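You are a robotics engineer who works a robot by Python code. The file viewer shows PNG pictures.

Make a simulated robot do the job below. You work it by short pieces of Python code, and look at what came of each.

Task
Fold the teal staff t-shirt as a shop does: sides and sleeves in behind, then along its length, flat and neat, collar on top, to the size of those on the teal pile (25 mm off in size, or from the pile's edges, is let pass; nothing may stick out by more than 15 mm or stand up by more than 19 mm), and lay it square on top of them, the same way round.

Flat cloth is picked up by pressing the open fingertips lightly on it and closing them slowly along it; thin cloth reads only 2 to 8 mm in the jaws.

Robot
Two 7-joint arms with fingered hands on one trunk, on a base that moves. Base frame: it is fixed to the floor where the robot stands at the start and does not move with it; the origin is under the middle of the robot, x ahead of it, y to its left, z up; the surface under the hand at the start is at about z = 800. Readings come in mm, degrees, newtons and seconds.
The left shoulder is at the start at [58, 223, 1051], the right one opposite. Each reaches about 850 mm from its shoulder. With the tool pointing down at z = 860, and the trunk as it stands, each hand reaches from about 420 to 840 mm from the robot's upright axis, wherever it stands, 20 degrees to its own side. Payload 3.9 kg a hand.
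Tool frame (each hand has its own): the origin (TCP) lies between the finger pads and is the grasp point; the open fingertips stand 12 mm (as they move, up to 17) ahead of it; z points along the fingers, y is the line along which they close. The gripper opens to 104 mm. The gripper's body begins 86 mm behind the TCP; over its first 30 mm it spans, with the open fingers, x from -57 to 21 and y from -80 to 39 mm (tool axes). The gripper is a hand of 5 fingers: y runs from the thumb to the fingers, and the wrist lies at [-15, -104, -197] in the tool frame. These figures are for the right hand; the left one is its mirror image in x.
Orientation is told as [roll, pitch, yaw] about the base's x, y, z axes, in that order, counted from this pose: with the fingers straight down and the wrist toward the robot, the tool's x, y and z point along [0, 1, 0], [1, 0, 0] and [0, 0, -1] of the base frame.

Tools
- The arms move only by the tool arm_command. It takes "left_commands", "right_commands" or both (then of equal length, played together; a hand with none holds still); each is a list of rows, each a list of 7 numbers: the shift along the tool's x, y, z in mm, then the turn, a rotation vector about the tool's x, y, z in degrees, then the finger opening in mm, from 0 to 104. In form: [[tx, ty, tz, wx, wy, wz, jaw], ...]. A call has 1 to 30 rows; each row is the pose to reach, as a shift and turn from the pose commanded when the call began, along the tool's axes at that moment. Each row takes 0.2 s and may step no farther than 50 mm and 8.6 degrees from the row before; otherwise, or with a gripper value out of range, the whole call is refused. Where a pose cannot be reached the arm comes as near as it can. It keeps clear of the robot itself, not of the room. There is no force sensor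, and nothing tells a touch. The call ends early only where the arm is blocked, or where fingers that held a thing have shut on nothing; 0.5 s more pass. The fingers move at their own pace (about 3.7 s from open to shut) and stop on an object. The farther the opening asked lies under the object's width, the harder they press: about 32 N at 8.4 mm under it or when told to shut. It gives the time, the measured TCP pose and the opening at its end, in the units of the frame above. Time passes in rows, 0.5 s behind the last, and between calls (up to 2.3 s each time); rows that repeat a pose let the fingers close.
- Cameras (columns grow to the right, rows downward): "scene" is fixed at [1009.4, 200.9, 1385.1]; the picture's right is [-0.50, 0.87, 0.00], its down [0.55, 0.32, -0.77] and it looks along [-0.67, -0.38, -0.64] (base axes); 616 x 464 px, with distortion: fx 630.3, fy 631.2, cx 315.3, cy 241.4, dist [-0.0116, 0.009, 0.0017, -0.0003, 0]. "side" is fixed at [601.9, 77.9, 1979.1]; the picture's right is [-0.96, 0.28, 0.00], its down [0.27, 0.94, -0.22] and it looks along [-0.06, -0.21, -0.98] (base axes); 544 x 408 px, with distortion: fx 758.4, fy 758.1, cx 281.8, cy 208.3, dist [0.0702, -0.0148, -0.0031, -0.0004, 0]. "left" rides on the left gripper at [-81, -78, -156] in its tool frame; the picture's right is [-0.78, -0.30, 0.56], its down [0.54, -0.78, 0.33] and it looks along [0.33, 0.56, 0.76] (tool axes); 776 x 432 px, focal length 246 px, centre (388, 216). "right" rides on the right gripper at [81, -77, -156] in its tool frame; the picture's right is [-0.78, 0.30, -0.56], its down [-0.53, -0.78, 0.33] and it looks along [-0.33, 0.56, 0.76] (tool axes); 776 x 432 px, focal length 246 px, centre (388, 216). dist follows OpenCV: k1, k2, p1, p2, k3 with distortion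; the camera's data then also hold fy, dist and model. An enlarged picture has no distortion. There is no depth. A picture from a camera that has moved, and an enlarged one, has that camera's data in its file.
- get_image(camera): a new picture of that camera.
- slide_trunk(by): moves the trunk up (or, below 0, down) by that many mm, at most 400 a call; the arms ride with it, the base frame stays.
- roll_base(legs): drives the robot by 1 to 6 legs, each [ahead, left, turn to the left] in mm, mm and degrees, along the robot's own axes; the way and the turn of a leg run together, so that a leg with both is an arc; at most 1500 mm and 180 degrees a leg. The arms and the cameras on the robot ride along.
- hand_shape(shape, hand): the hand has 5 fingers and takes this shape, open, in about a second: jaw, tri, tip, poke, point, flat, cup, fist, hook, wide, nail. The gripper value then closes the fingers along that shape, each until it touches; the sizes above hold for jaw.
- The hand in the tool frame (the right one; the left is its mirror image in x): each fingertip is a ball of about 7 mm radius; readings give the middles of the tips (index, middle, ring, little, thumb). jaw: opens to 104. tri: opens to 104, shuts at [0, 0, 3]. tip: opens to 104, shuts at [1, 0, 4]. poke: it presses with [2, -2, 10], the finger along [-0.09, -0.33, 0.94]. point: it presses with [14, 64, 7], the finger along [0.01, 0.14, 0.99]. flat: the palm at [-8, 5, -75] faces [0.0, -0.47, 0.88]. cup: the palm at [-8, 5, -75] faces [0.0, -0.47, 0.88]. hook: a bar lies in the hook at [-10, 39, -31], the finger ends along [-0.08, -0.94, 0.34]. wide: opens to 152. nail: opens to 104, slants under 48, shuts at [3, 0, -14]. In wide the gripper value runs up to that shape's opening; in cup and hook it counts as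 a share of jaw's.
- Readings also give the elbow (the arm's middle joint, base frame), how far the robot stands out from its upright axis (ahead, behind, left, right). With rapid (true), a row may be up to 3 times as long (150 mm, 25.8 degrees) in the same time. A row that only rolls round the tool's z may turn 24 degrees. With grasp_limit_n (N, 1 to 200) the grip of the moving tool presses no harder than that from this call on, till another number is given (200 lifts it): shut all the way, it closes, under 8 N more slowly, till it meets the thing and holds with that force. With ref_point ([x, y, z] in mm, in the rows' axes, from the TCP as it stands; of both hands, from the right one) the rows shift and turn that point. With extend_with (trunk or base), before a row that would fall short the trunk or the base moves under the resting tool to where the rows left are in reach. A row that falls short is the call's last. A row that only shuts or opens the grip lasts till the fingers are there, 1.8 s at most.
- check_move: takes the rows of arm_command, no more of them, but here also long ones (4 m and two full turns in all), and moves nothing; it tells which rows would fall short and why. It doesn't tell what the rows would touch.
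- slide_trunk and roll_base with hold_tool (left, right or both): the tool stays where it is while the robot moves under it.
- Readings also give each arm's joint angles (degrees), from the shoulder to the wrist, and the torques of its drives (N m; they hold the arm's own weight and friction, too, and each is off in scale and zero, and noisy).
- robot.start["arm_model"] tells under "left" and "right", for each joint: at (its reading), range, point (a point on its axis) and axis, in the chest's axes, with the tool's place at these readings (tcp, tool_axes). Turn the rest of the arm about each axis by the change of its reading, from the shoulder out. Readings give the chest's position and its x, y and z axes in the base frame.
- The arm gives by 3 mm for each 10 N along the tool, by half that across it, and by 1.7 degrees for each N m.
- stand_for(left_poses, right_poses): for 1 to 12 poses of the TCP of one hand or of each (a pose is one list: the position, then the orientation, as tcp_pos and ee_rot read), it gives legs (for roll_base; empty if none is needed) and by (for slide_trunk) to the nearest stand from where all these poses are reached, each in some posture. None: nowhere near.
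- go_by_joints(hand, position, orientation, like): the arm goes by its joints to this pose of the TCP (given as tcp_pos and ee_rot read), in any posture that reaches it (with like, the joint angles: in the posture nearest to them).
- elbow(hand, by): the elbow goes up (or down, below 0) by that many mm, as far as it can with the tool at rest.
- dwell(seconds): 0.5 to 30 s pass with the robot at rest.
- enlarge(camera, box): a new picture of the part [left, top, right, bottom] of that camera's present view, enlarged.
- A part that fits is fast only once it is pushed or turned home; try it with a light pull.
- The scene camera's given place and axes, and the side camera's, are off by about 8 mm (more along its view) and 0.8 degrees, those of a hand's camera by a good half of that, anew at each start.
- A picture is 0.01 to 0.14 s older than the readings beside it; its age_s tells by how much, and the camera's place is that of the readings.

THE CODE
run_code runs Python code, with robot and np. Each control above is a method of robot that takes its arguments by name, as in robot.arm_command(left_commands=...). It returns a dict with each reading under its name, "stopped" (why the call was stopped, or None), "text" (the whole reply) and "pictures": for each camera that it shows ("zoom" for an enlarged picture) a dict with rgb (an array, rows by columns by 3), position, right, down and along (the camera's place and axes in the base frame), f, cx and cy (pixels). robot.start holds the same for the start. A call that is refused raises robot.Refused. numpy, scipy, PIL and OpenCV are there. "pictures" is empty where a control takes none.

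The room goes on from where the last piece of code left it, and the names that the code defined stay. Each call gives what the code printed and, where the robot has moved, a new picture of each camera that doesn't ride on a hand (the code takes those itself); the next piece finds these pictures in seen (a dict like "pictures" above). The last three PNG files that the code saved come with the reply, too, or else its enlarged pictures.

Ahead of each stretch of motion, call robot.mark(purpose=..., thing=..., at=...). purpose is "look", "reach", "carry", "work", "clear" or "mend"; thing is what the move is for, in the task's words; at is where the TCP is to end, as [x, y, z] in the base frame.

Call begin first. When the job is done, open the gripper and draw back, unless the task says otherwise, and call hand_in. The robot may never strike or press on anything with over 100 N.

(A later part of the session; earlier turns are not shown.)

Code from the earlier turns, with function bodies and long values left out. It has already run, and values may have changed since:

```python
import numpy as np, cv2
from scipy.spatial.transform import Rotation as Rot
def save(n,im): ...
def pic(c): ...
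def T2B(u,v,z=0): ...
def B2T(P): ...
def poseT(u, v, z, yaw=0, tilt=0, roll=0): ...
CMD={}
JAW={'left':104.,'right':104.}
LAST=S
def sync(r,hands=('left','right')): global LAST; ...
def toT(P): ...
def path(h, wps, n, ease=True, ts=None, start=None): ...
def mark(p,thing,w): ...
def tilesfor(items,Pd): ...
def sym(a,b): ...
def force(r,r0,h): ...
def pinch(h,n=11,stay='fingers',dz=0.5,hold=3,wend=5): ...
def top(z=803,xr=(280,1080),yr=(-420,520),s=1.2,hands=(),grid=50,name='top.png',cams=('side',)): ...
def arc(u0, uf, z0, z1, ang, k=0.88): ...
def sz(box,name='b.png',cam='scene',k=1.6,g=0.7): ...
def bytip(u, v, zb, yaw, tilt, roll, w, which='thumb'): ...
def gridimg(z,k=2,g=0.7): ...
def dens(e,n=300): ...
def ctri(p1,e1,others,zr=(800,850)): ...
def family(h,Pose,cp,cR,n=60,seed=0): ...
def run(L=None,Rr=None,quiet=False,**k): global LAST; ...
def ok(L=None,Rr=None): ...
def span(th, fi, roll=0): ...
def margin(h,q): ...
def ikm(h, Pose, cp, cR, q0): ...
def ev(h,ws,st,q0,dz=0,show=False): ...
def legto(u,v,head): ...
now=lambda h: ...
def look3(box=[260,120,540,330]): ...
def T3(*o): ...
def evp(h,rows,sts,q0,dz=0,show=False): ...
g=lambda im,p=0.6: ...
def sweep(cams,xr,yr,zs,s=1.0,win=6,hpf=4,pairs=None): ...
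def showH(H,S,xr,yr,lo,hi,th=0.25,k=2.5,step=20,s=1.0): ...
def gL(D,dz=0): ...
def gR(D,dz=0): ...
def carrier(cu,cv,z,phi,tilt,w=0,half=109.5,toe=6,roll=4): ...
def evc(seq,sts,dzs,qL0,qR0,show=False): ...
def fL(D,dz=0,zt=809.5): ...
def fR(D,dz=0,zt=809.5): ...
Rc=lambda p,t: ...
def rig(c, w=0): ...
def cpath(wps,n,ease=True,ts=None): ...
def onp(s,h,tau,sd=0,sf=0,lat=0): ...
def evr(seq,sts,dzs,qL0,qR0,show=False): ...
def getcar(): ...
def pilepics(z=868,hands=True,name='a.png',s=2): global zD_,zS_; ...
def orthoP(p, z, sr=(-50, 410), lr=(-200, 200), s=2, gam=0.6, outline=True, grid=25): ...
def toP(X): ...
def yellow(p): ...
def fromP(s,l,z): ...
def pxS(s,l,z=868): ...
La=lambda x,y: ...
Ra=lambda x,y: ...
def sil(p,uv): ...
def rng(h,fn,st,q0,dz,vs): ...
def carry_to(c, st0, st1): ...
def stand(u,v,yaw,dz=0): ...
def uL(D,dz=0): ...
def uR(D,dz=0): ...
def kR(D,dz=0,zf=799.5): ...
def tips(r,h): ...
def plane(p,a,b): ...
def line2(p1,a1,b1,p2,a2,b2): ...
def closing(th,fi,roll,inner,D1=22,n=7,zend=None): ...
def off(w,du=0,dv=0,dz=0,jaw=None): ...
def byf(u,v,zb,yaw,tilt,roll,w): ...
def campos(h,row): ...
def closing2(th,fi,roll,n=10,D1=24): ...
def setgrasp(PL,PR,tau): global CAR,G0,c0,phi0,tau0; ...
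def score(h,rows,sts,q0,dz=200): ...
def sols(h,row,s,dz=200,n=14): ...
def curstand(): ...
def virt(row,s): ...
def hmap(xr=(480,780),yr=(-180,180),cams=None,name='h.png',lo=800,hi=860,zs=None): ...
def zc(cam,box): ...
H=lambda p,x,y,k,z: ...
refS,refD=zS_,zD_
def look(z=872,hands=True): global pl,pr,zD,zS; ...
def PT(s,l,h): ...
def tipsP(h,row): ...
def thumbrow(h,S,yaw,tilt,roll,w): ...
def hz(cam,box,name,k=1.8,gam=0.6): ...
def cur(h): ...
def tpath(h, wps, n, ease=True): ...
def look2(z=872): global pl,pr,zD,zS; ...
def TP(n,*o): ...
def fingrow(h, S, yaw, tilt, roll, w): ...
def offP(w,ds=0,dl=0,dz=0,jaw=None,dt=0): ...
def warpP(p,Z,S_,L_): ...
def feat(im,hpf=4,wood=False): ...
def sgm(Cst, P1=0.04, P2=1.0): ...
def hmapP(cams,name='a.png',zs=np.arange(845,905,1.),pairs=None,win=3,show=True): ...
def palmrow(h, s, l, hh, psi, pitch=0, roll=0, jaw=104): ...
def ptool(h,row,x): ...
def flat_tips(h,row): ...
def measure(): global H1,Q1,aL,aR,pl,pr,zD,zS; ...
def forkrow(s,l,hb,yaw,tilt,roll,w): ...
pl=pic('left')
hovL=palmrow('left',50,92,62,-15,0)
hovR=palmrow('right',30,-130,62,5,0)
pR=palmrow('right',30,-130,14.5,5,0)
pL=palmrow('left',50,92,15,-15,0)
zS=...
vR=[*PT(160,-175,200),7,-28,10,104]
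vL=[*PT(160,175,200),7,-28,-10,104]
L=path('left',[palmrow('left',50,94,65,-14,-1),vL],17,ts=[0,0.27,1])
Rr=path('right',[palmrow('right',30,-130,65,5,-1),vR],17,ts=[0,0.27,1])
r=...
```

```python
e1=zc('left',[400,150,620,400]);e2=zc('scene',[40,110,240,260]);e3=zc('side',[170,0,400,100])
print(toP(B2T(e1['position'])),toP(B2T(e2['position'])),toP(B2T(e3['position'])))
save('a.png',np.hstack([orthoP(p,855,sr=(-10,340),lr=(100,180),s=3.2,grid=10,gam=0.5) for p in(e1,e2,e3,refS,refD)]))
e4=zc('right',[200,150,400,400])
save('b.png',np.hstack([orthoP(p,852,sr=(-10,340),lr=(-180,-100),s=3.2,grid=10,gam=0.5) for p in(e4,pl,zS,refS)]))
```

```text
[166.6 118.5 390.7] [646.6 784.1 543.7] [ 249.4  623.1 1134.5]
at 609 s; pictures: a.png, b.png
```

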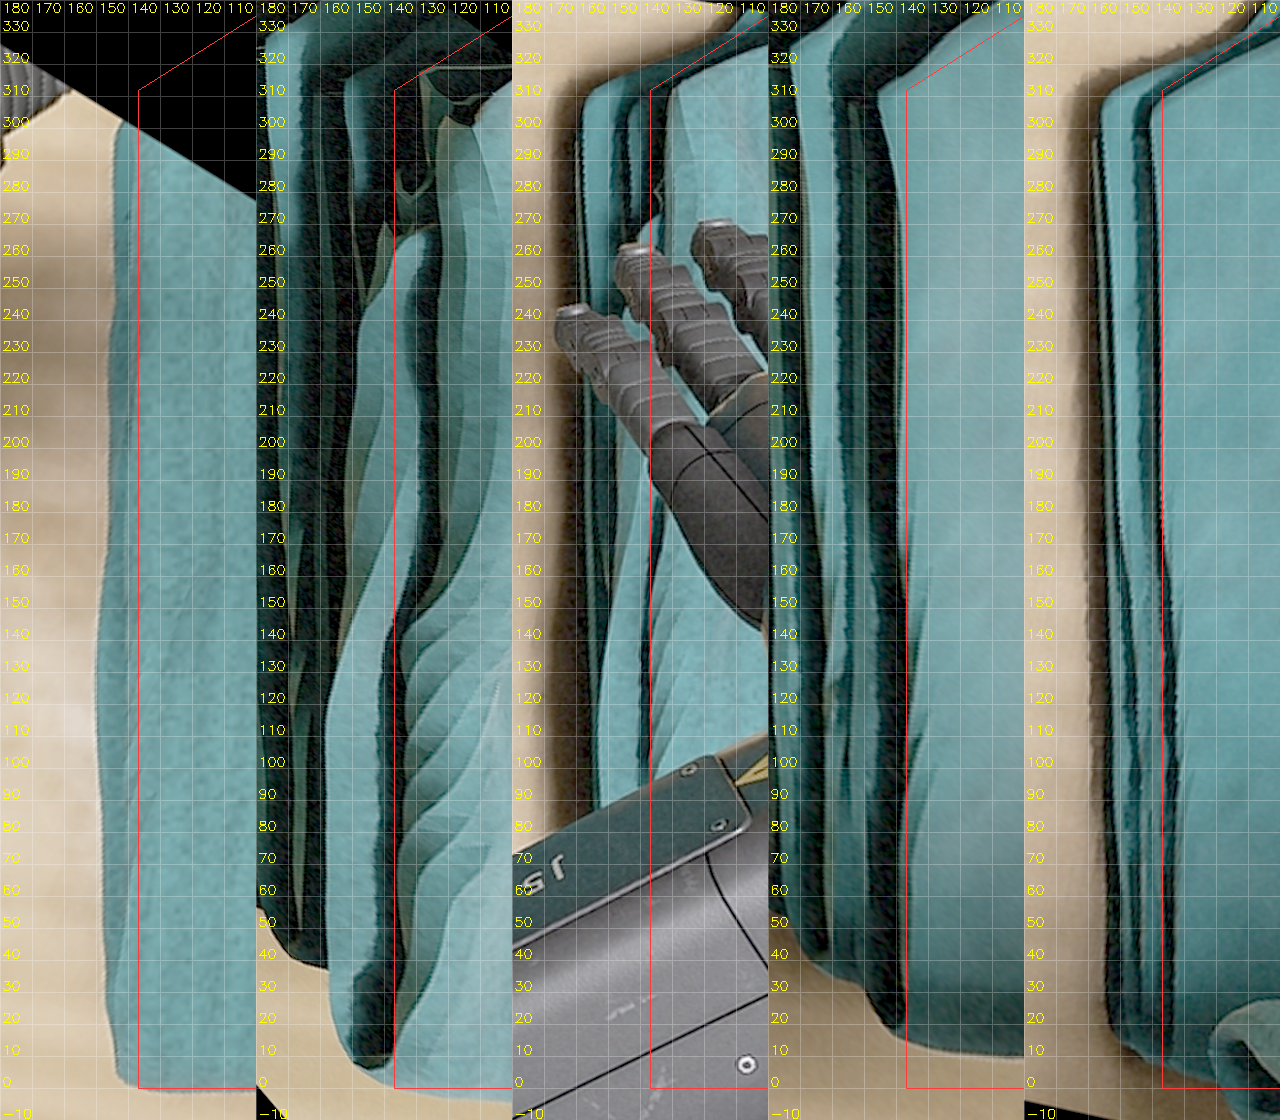

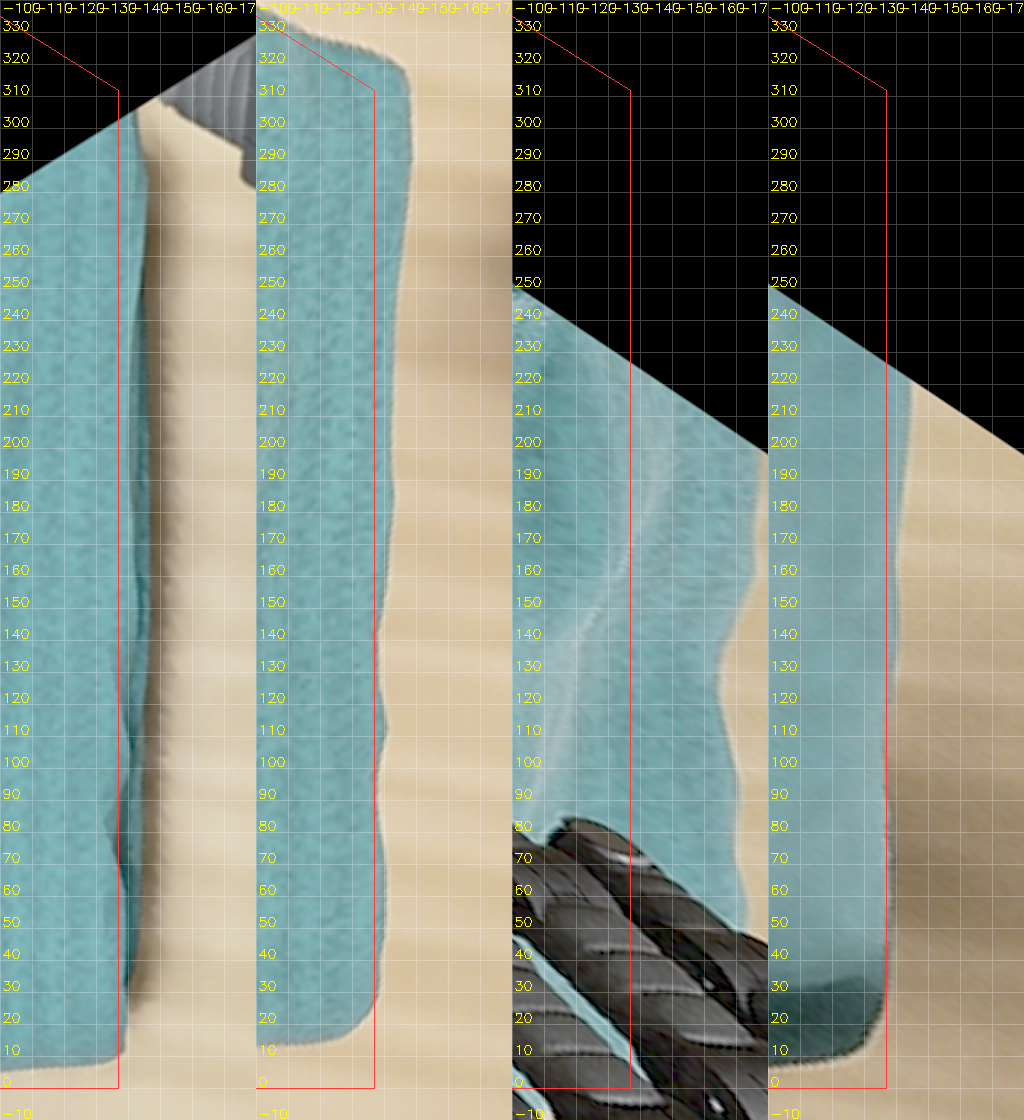

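```python
def chop(s,l,hh,psi=0,pitch=-6,r=80,ref=(-55.3,74.8,-35.7)):
    # left flat hand rolled thumb-up by r; ref (right-hand coords) = little fingertip centre goes to (s,l,hh)
    R0_=poseT(0,0,0,7+psi,28+pitch,0)[1];f=R0_@np.array([0,0.88,0.47]);f/=np.linalg.norm(f)
    best=None
    for sg in(1,-1):
        R=Rot.from_rotvec(f*np.radians(sg*r)).as_matrix()@R0_
        if (R@np.array([-1,0,0.]))[2]>0: best=R
    o=np.array(ref)*[-1,1,1];P=T2B(*PT(s,l,hh))-best@o
    return [*toT((P,best)),104]
c1=chop(150,148,8);print(np.round(c1))
print((flat_tips('left',c1)+[0,0,7]).round())
for nm,x in(('palm',[-8,5,-75]),('wrist',[-15,-104,-197]),('cam',[81,-77,-156]),('edge',[-58,10,-80]),('edge2',[-58,-30,-105])):print(nm,ptool('left',c1,x))
qL=np.array(LAST['left_joint angles'])
Lp=path('left',[chop(150,185,60),chop(150,170,8),c1],20)
print(evp('left',Lp[1::2],[curstand()]*10,qL,100,show=True))
```

```text
[ 493. -353.  905.   35.   -1.  -78.  104.]
[[182. 136.  71.]
 [191. 140.  48.]
 [178. 144.  27.]
 [150. 148.   8.]
 [139. 132. 104.]]
palm [ 75.4 141.5  63.1]
wrist [-77.1 198.2  82.3]
cam [-24.6 158.4 167.7]
edge [ 72.3 156.9  15.1]
edge2 [ 25.6 160.   20.7]
    [ 527. -249. 1048.   11.  -24.  -20.] [ 93.  43. -70.  97.  85. -89.  74.] elbow [ 307.   44. 1155.] wrist [ 507. -186. 1205.]
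    [ 519. -255. 1045.   16.  -19.  -32.] [ 88.  51. -66. 110.  79. -78.  88.] elbow [ 274.   77. 1135.] wrist [ 467. -172. 1185.]
    [ 510. -263. 1039.   21.  -14.  -45.] [ 79.  58. -64. 123.  65. -66. 106.] elbow [ 239.  102. 1112.] wrist [ 425. -168. 1152.]
    [ 502. -272. 1028.   26.   -9.  -57.] [ 67.  61. -62. 132.  42. -59. 126.] elbow [ 214.  111. 1082.] wrist [ 389. -175. 1110.]
    [ 495. -284. 1013.   30.   -5.  -67.] [ 53.  59. -59. 137.  16. -57. 141.] elbow [ 199.  105. 1040.] wrist [ 364. -190. 1066.]
    [ 491. -296.  994.   33.   -3.  -74.] [ 39.  53. -56. 137.  -5. -57. 147.] elbow [182.  86. 988.] wrist [ 350. -206. 1026.]
    [ 489. -308.  973.   34.   -1.  -78.] [ 28.  47. -51. 134. -17. -54. 147.] elbow [161.  62. 944.] wrist [ 344. -221.  993.]
    [ 489. -318.  949.   35.   -1.  -78.] [ 23.  43. -50. 131. -23. -51. 147.] elbow [147.  44. 920.] wrist [ 343. -233.  967.]
    [ 490. -329.  906.   35.   -1.  -78.] [ 16.  38. -48. 125. -30. -44. 147.] elbow [122.  21. 894.] wrist [ 344. -243.  924.]
    [ 493. -353.  905.   35.   -1.  -78.] [ 18.  33. -50. 123. -31. -46. 145.] elbow [132.  -1. 882.] wrist [ 347. -267.  922.]
0/J6:26 0/J4:34 0/J4:21 0/J4:12 0/J4:7 0/J4:7 0/J4:10 0/J4:13 0/J4:19 0/J4:21
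at 609 s; pictures: none, as the robot has not moved
```

```python
c0_=chop(142,168,4);pR=palmrow('right',128,-74,18,-7,-2)
L=path('left',[chop(146,185,62),c0_],21,ts=[0,0.72,1]);Rr=path('right',[palmrow('right',128,-78,66,-7,-2),pR],21,ts=[0,0.7,1])
def steps(A,h):
    Ps=[CMD[h]]+[poseT(*a[:6]) for a in A]
    return max(np.linalg.norm(b[0]-a[0]) for a,b in zip(Ps,Ps[1:])).round(1),max(np.degrees(Rot.from_matrix(a[1].T@b[1]).magnitude()) for a,b in zip(Ps,Ps[1:])).round(1)
print(steps(L,'left'),steps(Rr,'right'));print([flat_tips('left',r_)[3].round().tolist() for r_ in L[10:]]);print(flat_tips('right',pR).round())
if ok(L,Rr):
    mark('work','teal staff t-shirt: square its left edge',c0_);r=run(L,Rr);print(B2T(r['left_elbow']),B2T(r['right_elbow']))
    zS=zc('scene',[0,20,340,275]);save('a.png',cv2.resize(g(zS['rgb'],0.6),None,fx=2,fy=2,interpolation=cv2.INTER_CUBIC))
    pl=pic('left');pr=pic('right');save('c.png',cv2.resize(np.vstack([g(pl['rgb'],0.7),g(pr['rgb'],0.7)]),None,fx=1.4,fy=1.4,interpolation=cv2.INTER_CUBIC))
```

```text
(np.float64(10.7), np.float64(8.4)) (np.float64(19.5), np.float64(5.5))
[[153.0, 201.0, 87.0], [150.0, 196.0, 77.0], [148.0, 191.0, 67.0], [146.0, 186.0, 58.0], [145.0, 182.0, 48.0], [144.0, 179.0, 39.0], [144.0, 176.0, 29.0], [143.0, 173.0, 20.0], [142.0, 171.0, 11.0], [142.0, 169.0, 3.0], [142.0, 168.0, -3.0]]
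[[ 234.  -67.    5.]
 [ 243.  -91.    4.]
 [ 229. -112.    5.]
 [ 202. -131.    6.]
 [ 192.  -33.    8.]]
every row is in reach
t 614.8 stopped None base [  22.4 -390.7] 0.1 chest [-79.8, -383.0, 1157.5]
left meas [ 483.1 -334.4  901.9   34.7   -0.8  -78.4] cmd [ 482.7 -334.1  900.9   34.6   -0.7  -78.3] w 95.9 
   tipbottom [910.  886.4 866.2 847.9 943.8] tq [6.8, 4.49, 5.98, 4.77, -0.57, 0.46, -0.08] q [ 17.  38. -51. 123. -32. -45. 151.]
right meas [ 561.6 -487.5  799.1    0.3   26.3   -0.2] cmd [ 561.4 -487.8  797.4   -0.    26.    -0. ] w 95.9 
   tipbottom [857.  857.7 857.5 860.1 860. ] tq [14.44, -0.39, 4.4, 1.61, -0.41, -0.24, 0.14] q [  83.   28. -121.  104.    1.  -72.  116.]
[122.24781092  21.62111758 899.        ] [ 336.67487761 -755.17681823 1093.        ]
at 616 s; pictures: scene, side, a.png, c.png
```

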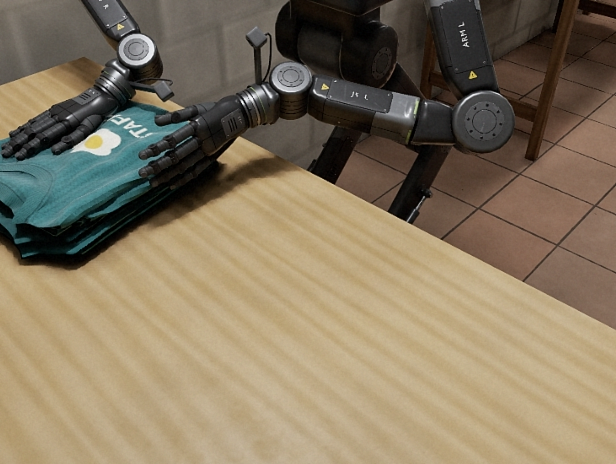

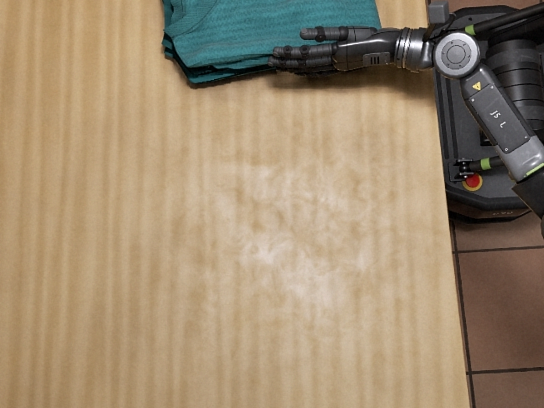

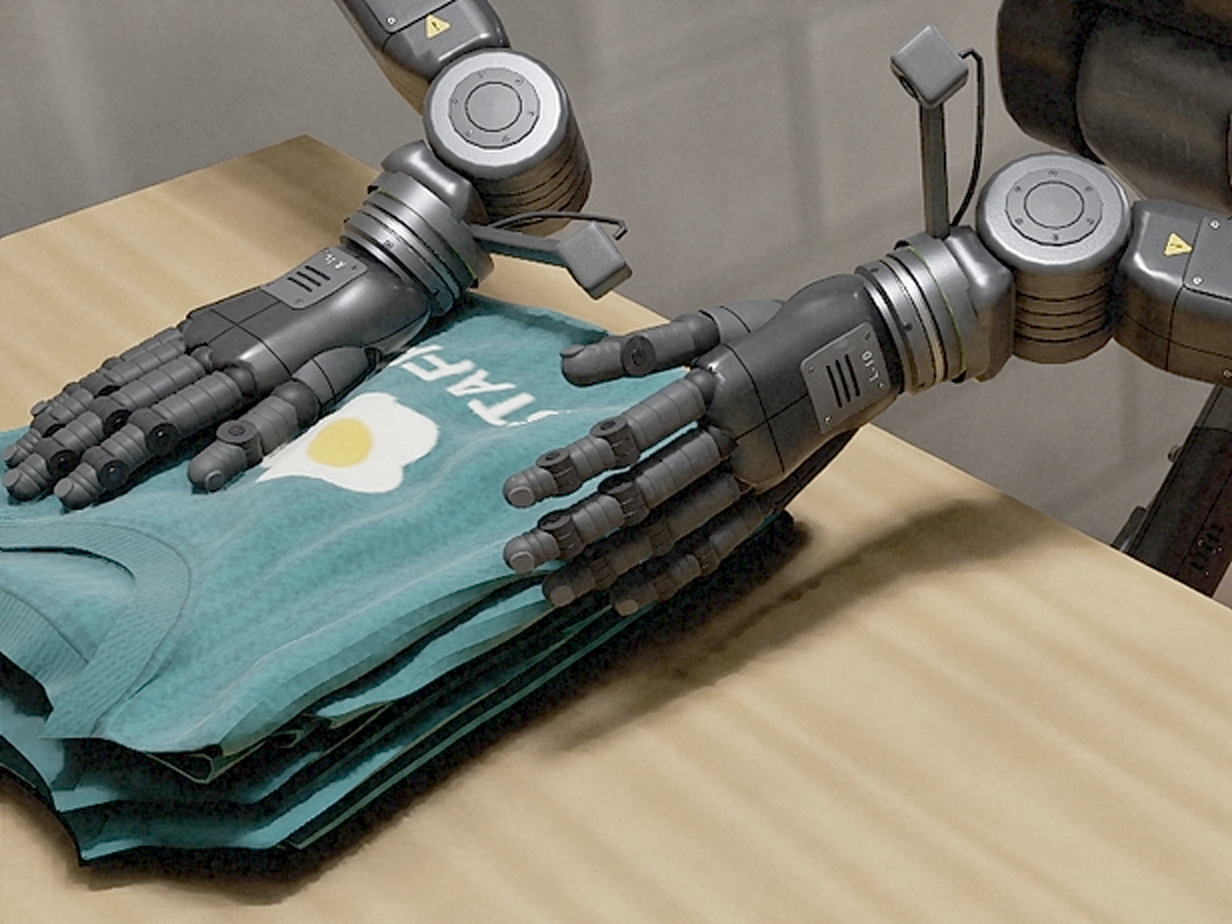

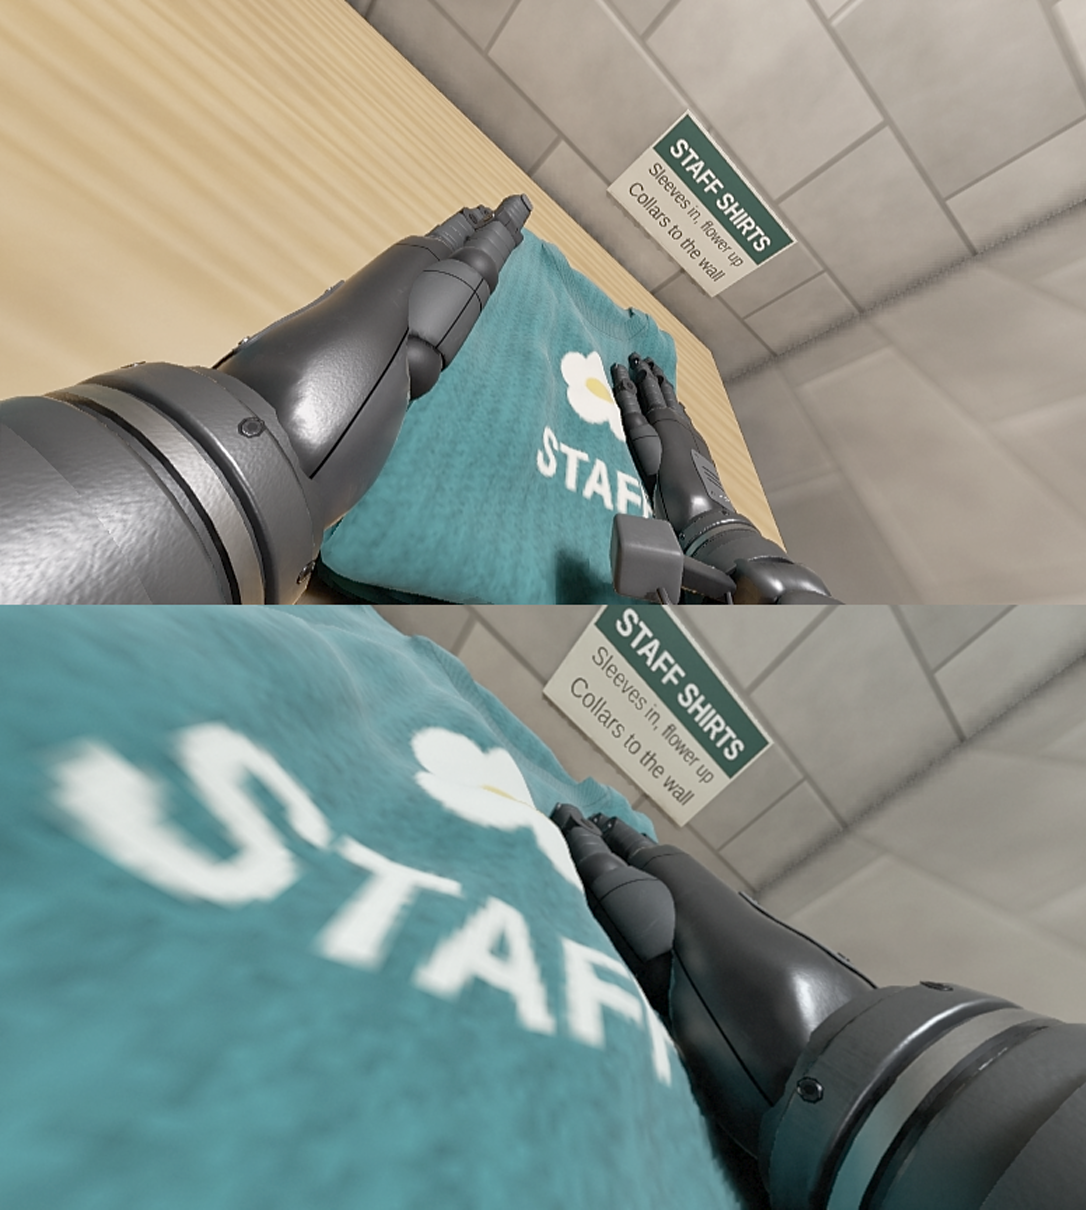

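```python
L=path('left',[chop(146,147,3),chop(120,145,3),chop(85,146,3),chop(80,170,6)],16,ts=[0,0.3,0.52,0.8,1])
if ok(L):
    run(L)
    zS=zc('scene',[0,20,340,275]);save('a.png',cv2.resize(g(zS['rgb'],0.6),None,fx=2,fy=2,interpolation=cv2.INTER_CUBIC))
    e2=zc('scene',[40,110,240,260]);e3=zc('side',[170,0,400,100])
    save('b.png',np.hstack([orthoP(p,855,sr=(-10,340),lr=(100,180),s=3.2,grid=10,gam=0.5) for p in(e2,e3,refS,refD)]))
```

```text
every row is in reach
t 621.1 stopped None base [  22.4 -390.7] 0.1 chest [-80.0, -382.8, 1157.3]
left meas [ 420.3 -340.   903.5   34.6   -0.8  -78.5] cmd [ 420.9 -339.7  902.9   34.6   -0.7  -78.3] w 95.9 
   tipbottom [911.6 888.  867.7 849.5 945.4] tq [5.15, 4.35, 4.87, 4.81, -0.52, 0.43, -0.17] q [  8.  39. -53. 132. -41. -50. 151.]
right meas [ 560.8 -487.7  798.2    0.3   26.1   -0.2] cmd [ 561.4 -487.8  797.4   -0.    26.    -0. ] w 0.0 
   tipbottom [855.8 854.5 855.8 857.4 858.5] tq [14.98, -0.6, 4.88, 1.85, -0.67, -0.55, 0.22] q [  83.   28. -121.  104.    1.  -72.  116.]
at 621 s; pictures: scene, side, a.png, b.png
```

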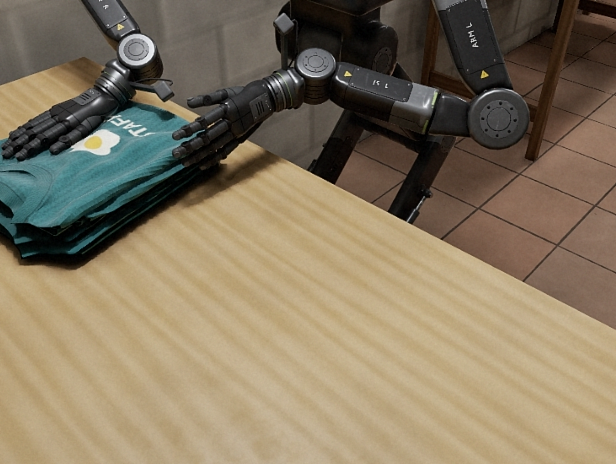

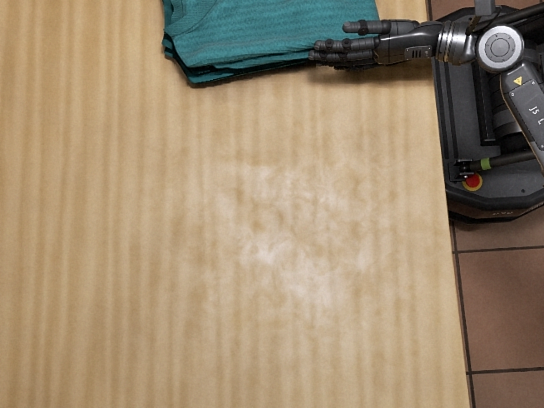

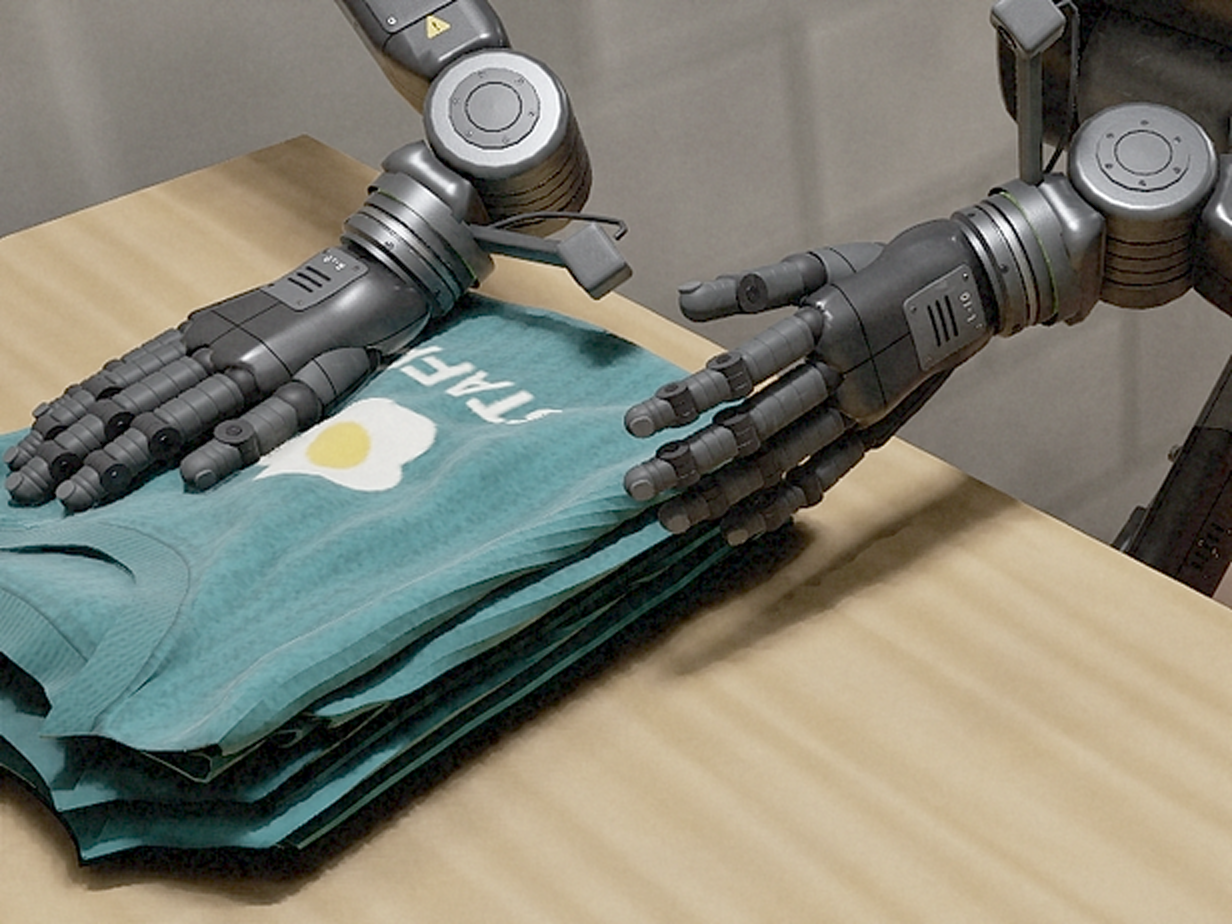

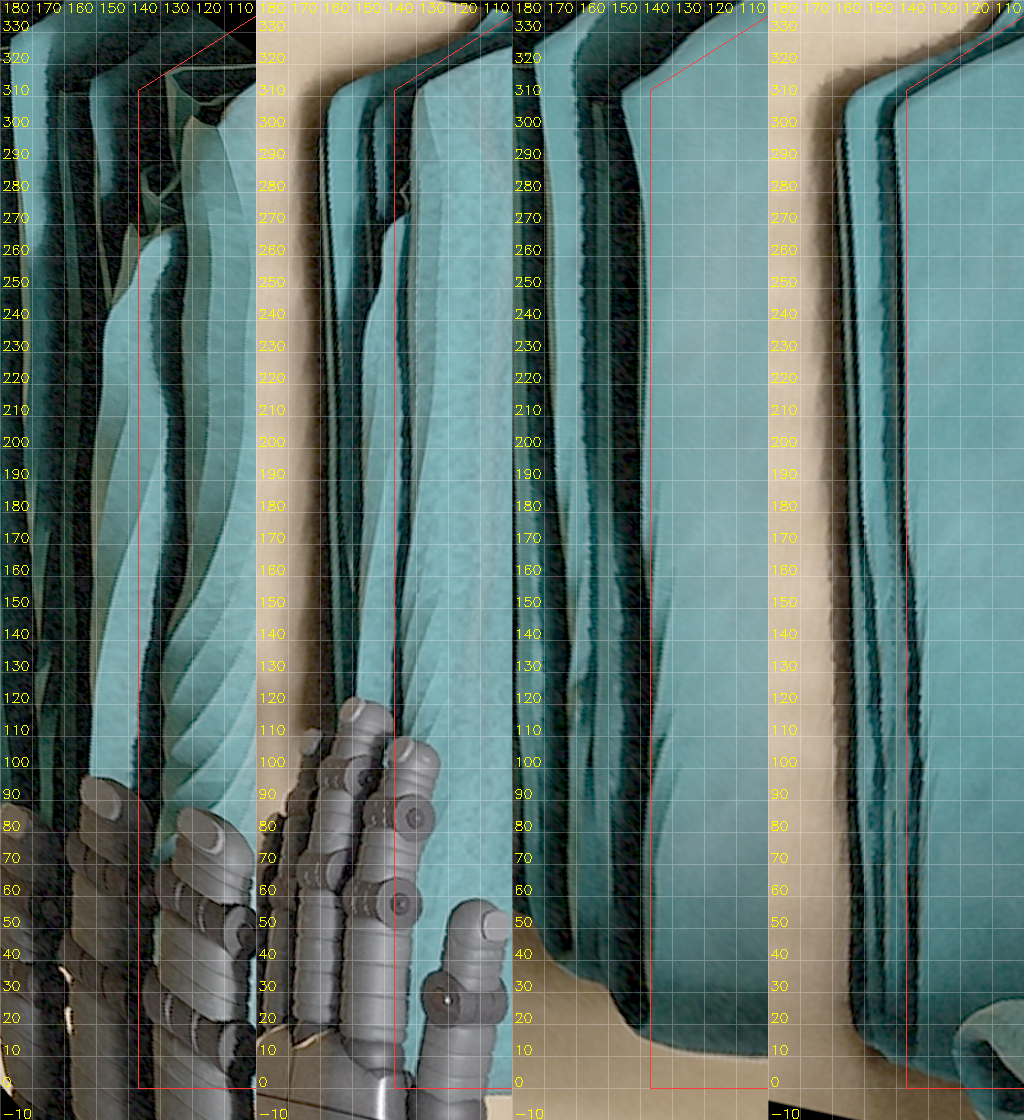

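```python
vR=[*PT(150,-185,230),7,-22,10,104];vL=[*PT(150,200,230),7,-22,-10,104]
L=path('left',[chop(100,200,70,r=66),vL],22,ts=[0,0.28,1]);Rr=path('right',[palmrow('right',128,-76,66,-7,-3),vR],22,ts=[0,0.28,1])
print(steps(L,'left'),steps(Rr,'right'));print([flat_tips('left',r_)[:,2].min().round() for r_ in L])
print(evp('left',L[1::2],[curstand()]*11,np.array(LAST['left_joint angles']),100))
if ok(L,Rr):
    mark('clear','teal staff t-shirt',vR);r=run(L,Rr);print(B2T(r['right_elbow']))
    zS=zc('scene',[0,50,300,275]);pl=pic('left');pr=pic('right')
    aL=zc('left',[380,40,720,400]);aR=zc('right',[56,40,396,400])
    save('a.png',cv2.resize(g(zS['rgb'],0.65),None,fx=2,fy=2,interpolation=cv2.INTER_CUBIC))
    save('b.png',np.hstack([orthoP(aL,868),orthoP(aR,868)]))
    H1,Q1=hmapP([aL,aR],'c.png')
```

```text
(np.float64(14.0), np.float64(5.7)) (np.float64(21.0), np.float64(4.5))
[np.float64(5.0), np.float64(12.0), np.float64(21.0), np.float64(30.0), np.float64(40.0), np.float64(51.0), np.float64(63.0), np.float64(74.0), np.float64(87.0), np.float64(99.0), np.float64(112.0), np.float64(124.0), np.float64(137.0), np.float64(149.0), np.float64(161.0), np.float64(171.0), np.float64(178.0), np.float64(185.0), np.float64(190.0), np.float64(193.0), np.float64(196.0), np.float64(198.0)]
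0/J4:9 0/J4:7 0/J4:4 1/J4:1 7/J4:1 0/J4:2 0/J4:8 0/J4:17 0/J6:24 0/J6:24 0/J6:24
every row is in reach
t 626.1 stopped None base [  22.4 -390.7] 0.1 chest [-78.3, -383.6, 1156.8]
left meas [ 521.4 -221.6 1079.6    7.   -22.   -10. ] cmd [ 521.5 -221.2 1079.     7.   -22.   -10. ] w 95.9 
   tipbottom [1060.5 1048.8 1052.7 1069.4 1100.8] tq [13.86, -0.01, 9.02, 0.06, -0.05, 0.44, 0.0] q [  90.   38.  -58.   93.   79. -104.   61.]
right meas [ 567.6 -603.4 1080.     7.2  -22.1   10. ] cmd [ 568.4 -603.3 1079.     7.   -22.    10. ] w 0.0 
   tipbottom [1061.8 1049.8 1053.1 1068.9 1100.1] tq [16.84, -2.71, 6.02, -1.04, -0.16, 0.52, 0.23] q [ 119.   40. -107.   76.  109.  -78.   32.]
[ 287.24940476 -808.45085161 1265.        ]
h percentiles 5,25,50,75,95,99,max [15. 17. 19. 23. 27. 30. 32.]
at 626 s; pictures: scene, side, a.png, b.png, c.png
```

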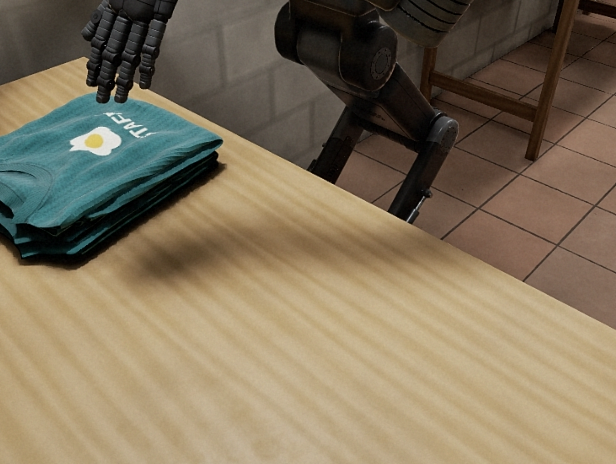

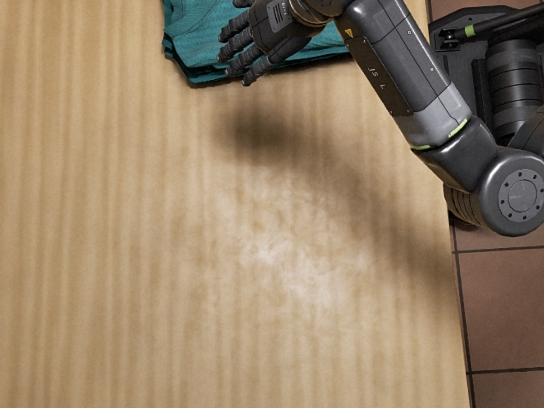

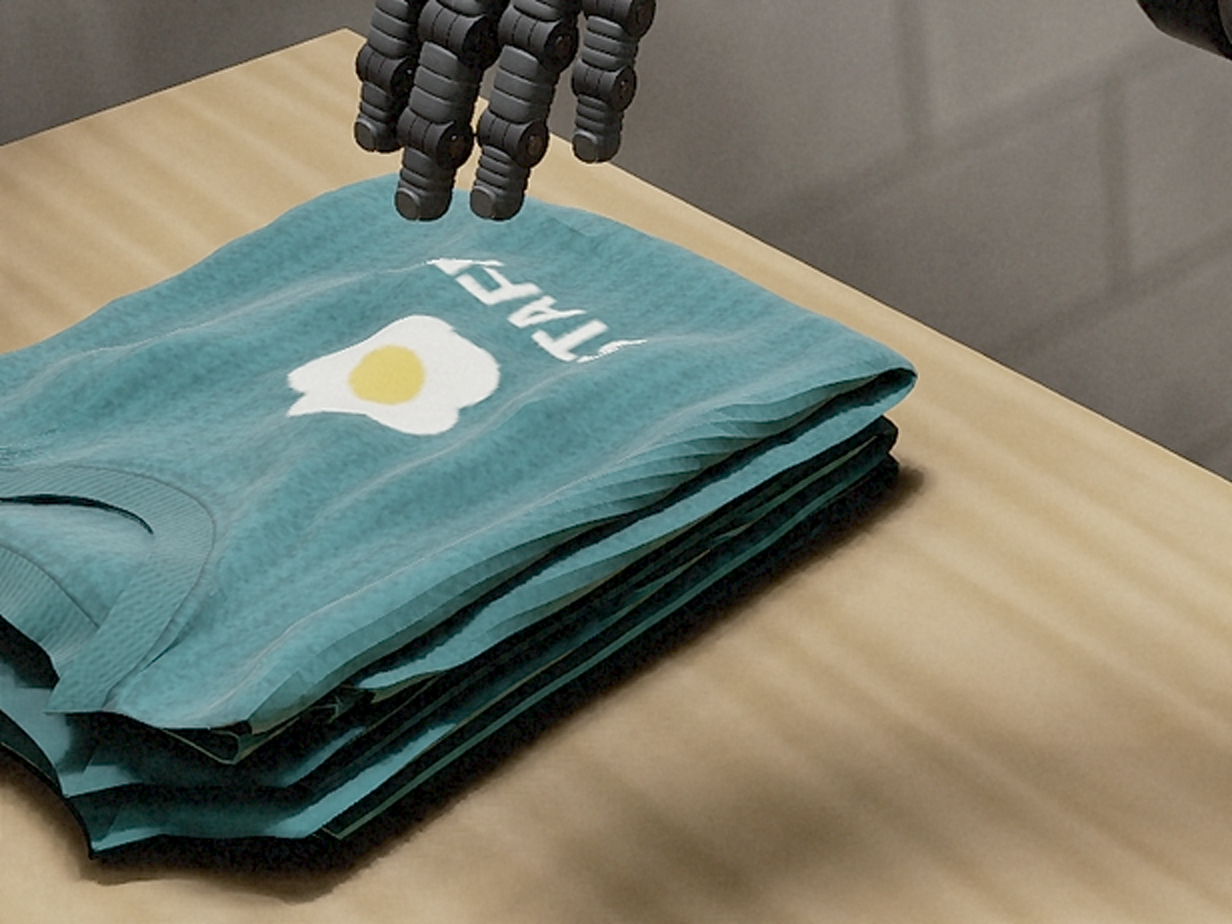

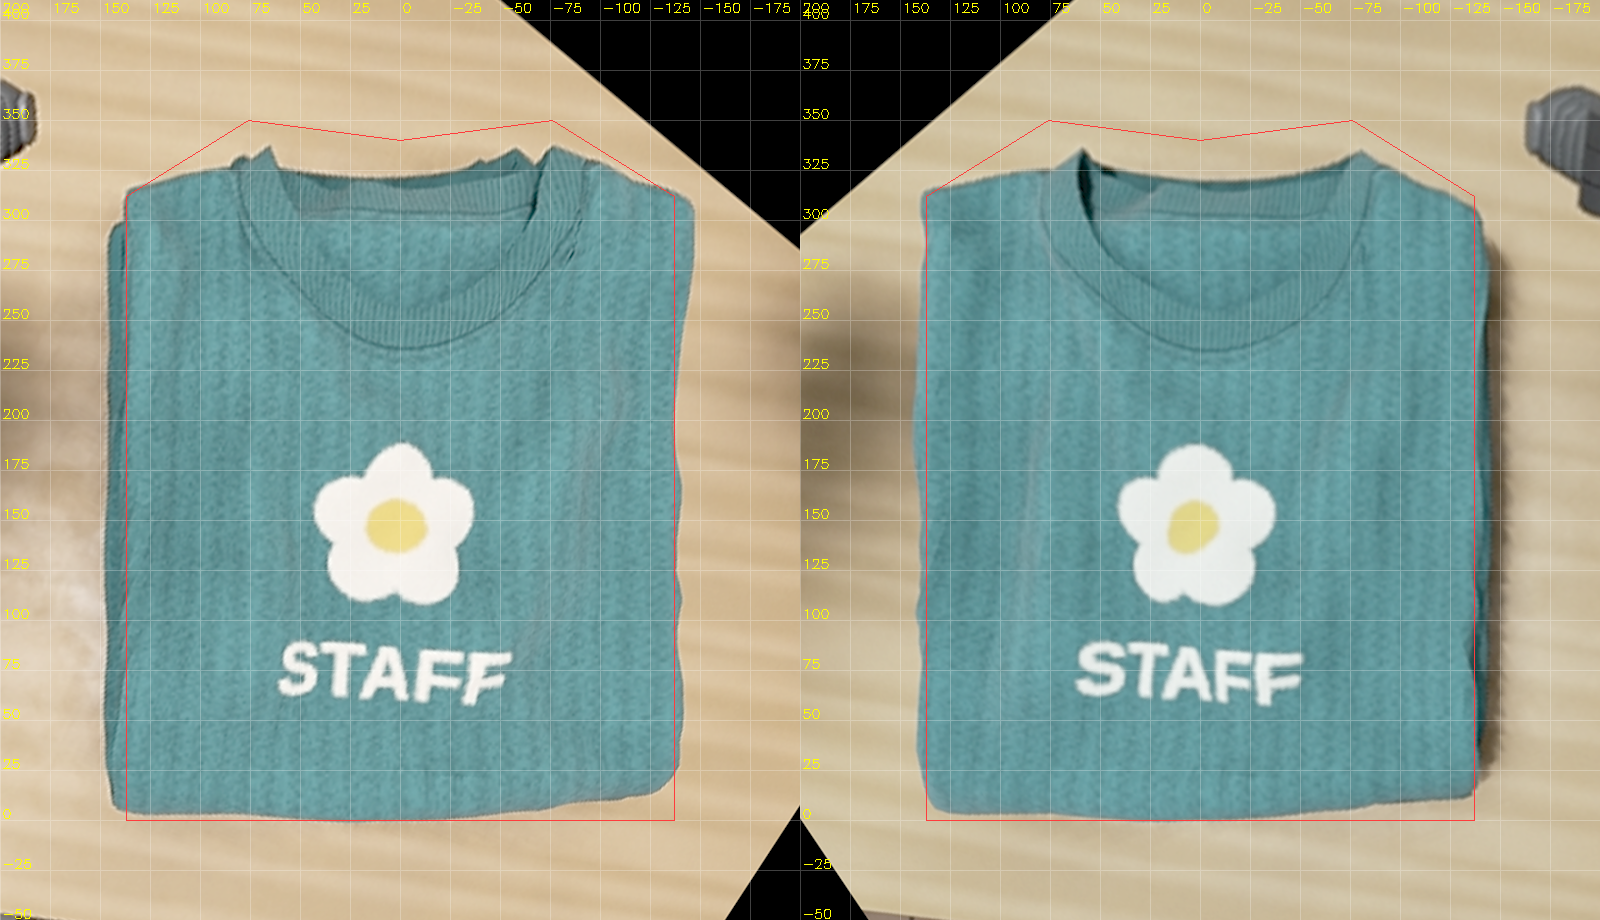

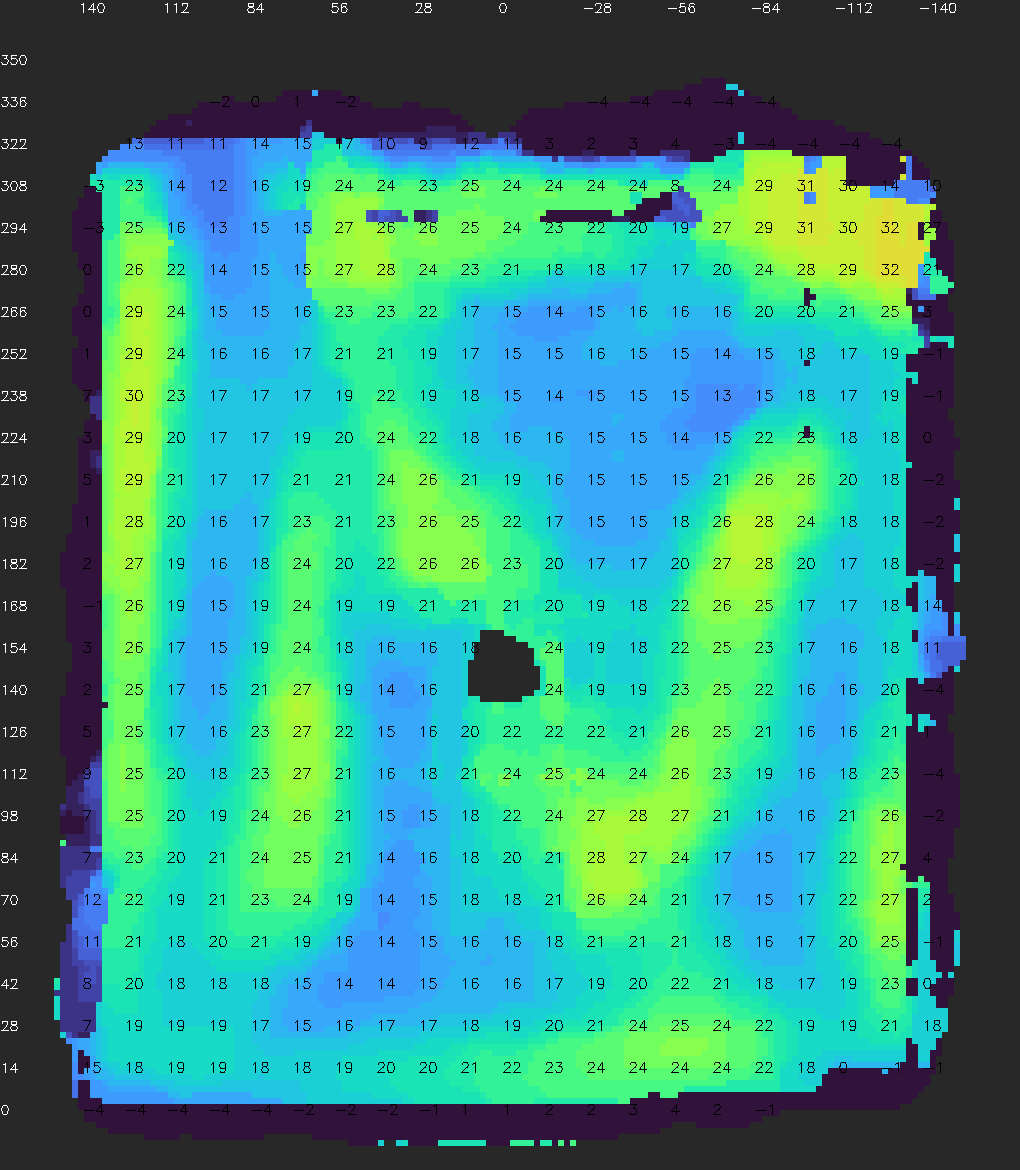

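```python
pR=palmrow('right',190,-108,27,0,-5);pL=palmrow('left',150,133,19,-4,-2)
print(flat_tips('right',pR).round(),flat_tips('left',pL).round())
L=path('left',[palmrow('left',150,135,66,-4,-2),pL],20,ts=[0,0.72,1]);Rr=path('right',[palmrow('right',190,-110,72,0,-5),pR],20,ts=[0,0.72,1])
L=np.vstack([L,[pL]*3]);Rr=np.vstack([Rr,[pR]*3])
print(steps(L,'left'),steps(Rr,'right'),min(np.linalg.norm(ptool('left',a,[81,-77,-156])-ptool('right',b,[81,-77,-156])) for a,b in zip(L,Rr)))
if ok(L,Rr):
    mark('work','teal staff t-shirt: pat it flat',pR);run(L,Rr)
    L=path('left',[palmrow('left',150,135,68,-4,-3),vL],17,ts=[0,0.25,1]);Rr=path('right',[palmrow('right',190,-110,75,0,-6),vR],17,ts=[0,0.25,1])
    if ok(L,Rr):
        mark('clear','teal staff t-shirt',vR);r=run(L,Rr)
        zS=zc('scene',[0,50,300,275]);pl=pic('left');pr=pic('right')
        aL=zc('left',[380,40,720,400]);aR=zc('right',[56,40,396,400])
        save('a.png',cv2.resize(g(zS['rgb'],0.65),None,fx=2,fy=2,interpolation=cv2.INTER_CUBIC))
        save('b.png',np.hstack([orthoP(aL,868),orthoP(aR,868)]))
        H1,Q1=hmapP([aL,aR],'c.png')
```

```text
[[ 294.  -88.    8.]
 [ 306. -111.    7.]
 [ 295. -133.    9.]
 [ 270. -155.   11.]
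 [ 249.  -60.   14.]] [[253. 106.   6.]
 [266. 128.   5.]
 [257. 151.   6.]
 [233. 175.   7.]
 [205.  81.   9.]]
(np.float64(21.6), np.float64(5.1)) (np.float64(22.4), np.float64(4.8)) 86.6672371776094
every row is in reach
t 631.2 stopped None base [  22.4 -390.7] 0.1 chest [-79.0, -383.5, 1157.3]
left meas [ 558.6 -295.1  799.3    3.2   26.    -0.1] cmd [ 558.4 -294.2  798.4    3.    26.     0. ] w 0.0 
   tipbottom [857.4 856.9 856.7 858.9 859.4] tq [10.65, 2.54, 7.68, 2.34, -0.4, -0.02, 0.0] q [ 57.  33. -87. 105.  -8. -75.  92.]
right meas [ 621.4 -511.3  805.2    7.2   23.    -0.2] cmd [ 622.3 -511.1  805.     7.    23.     0. ] w 95.9 
   tipbottom [858.7 857.8 860.5 861.5 862.4] tq [16.36, 0.72, 5.42, 1.11, -0.58, -0.31, 0.24] q [  82.   34. -114.   94.    4.  -51.  104.]
every row is in reach
t 635.3 stopped None base [  22.4 -390.7] 0.1 chest [-78.8, -383.5, 1158.6]
left meas [ 521.1 -221.9 1079.9    7.1  -21.9   -9.8] cmd [ 521.5 -221.2 1079.     7.   -22.   -10. ] w 0.0 
   tipbottom [1061.9 1049.1 1053.3 1070.  1101. ] tq [13.71, 1.34, 9.04, 0.24, -0.09, 0.54, 0.03] q [  90.   39.  -59.   93.   79. -104.   62.]
right meas [ 567.3 -603.1 1079.8    7.2  -21.9   10.3] cmd [ 568.4 -603.3 1079.     7.   -22.    10. ] w 0.0 
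   tipbottom [1062.6 1049.9 1050.8 1068.7 1100.3] tq [16.84, -3.23, 6.05, -1.42, -0.14, 0.35, 0.22] q [ 120.   39. -110.   76.  111.  -76.   32.]
h percentiles 5,25,50,75,95,99,max [15. 17. 19. 23. 26. 28. 47.]
at 635 s; pictures: scene, side, a.png, b.png, c.png
```

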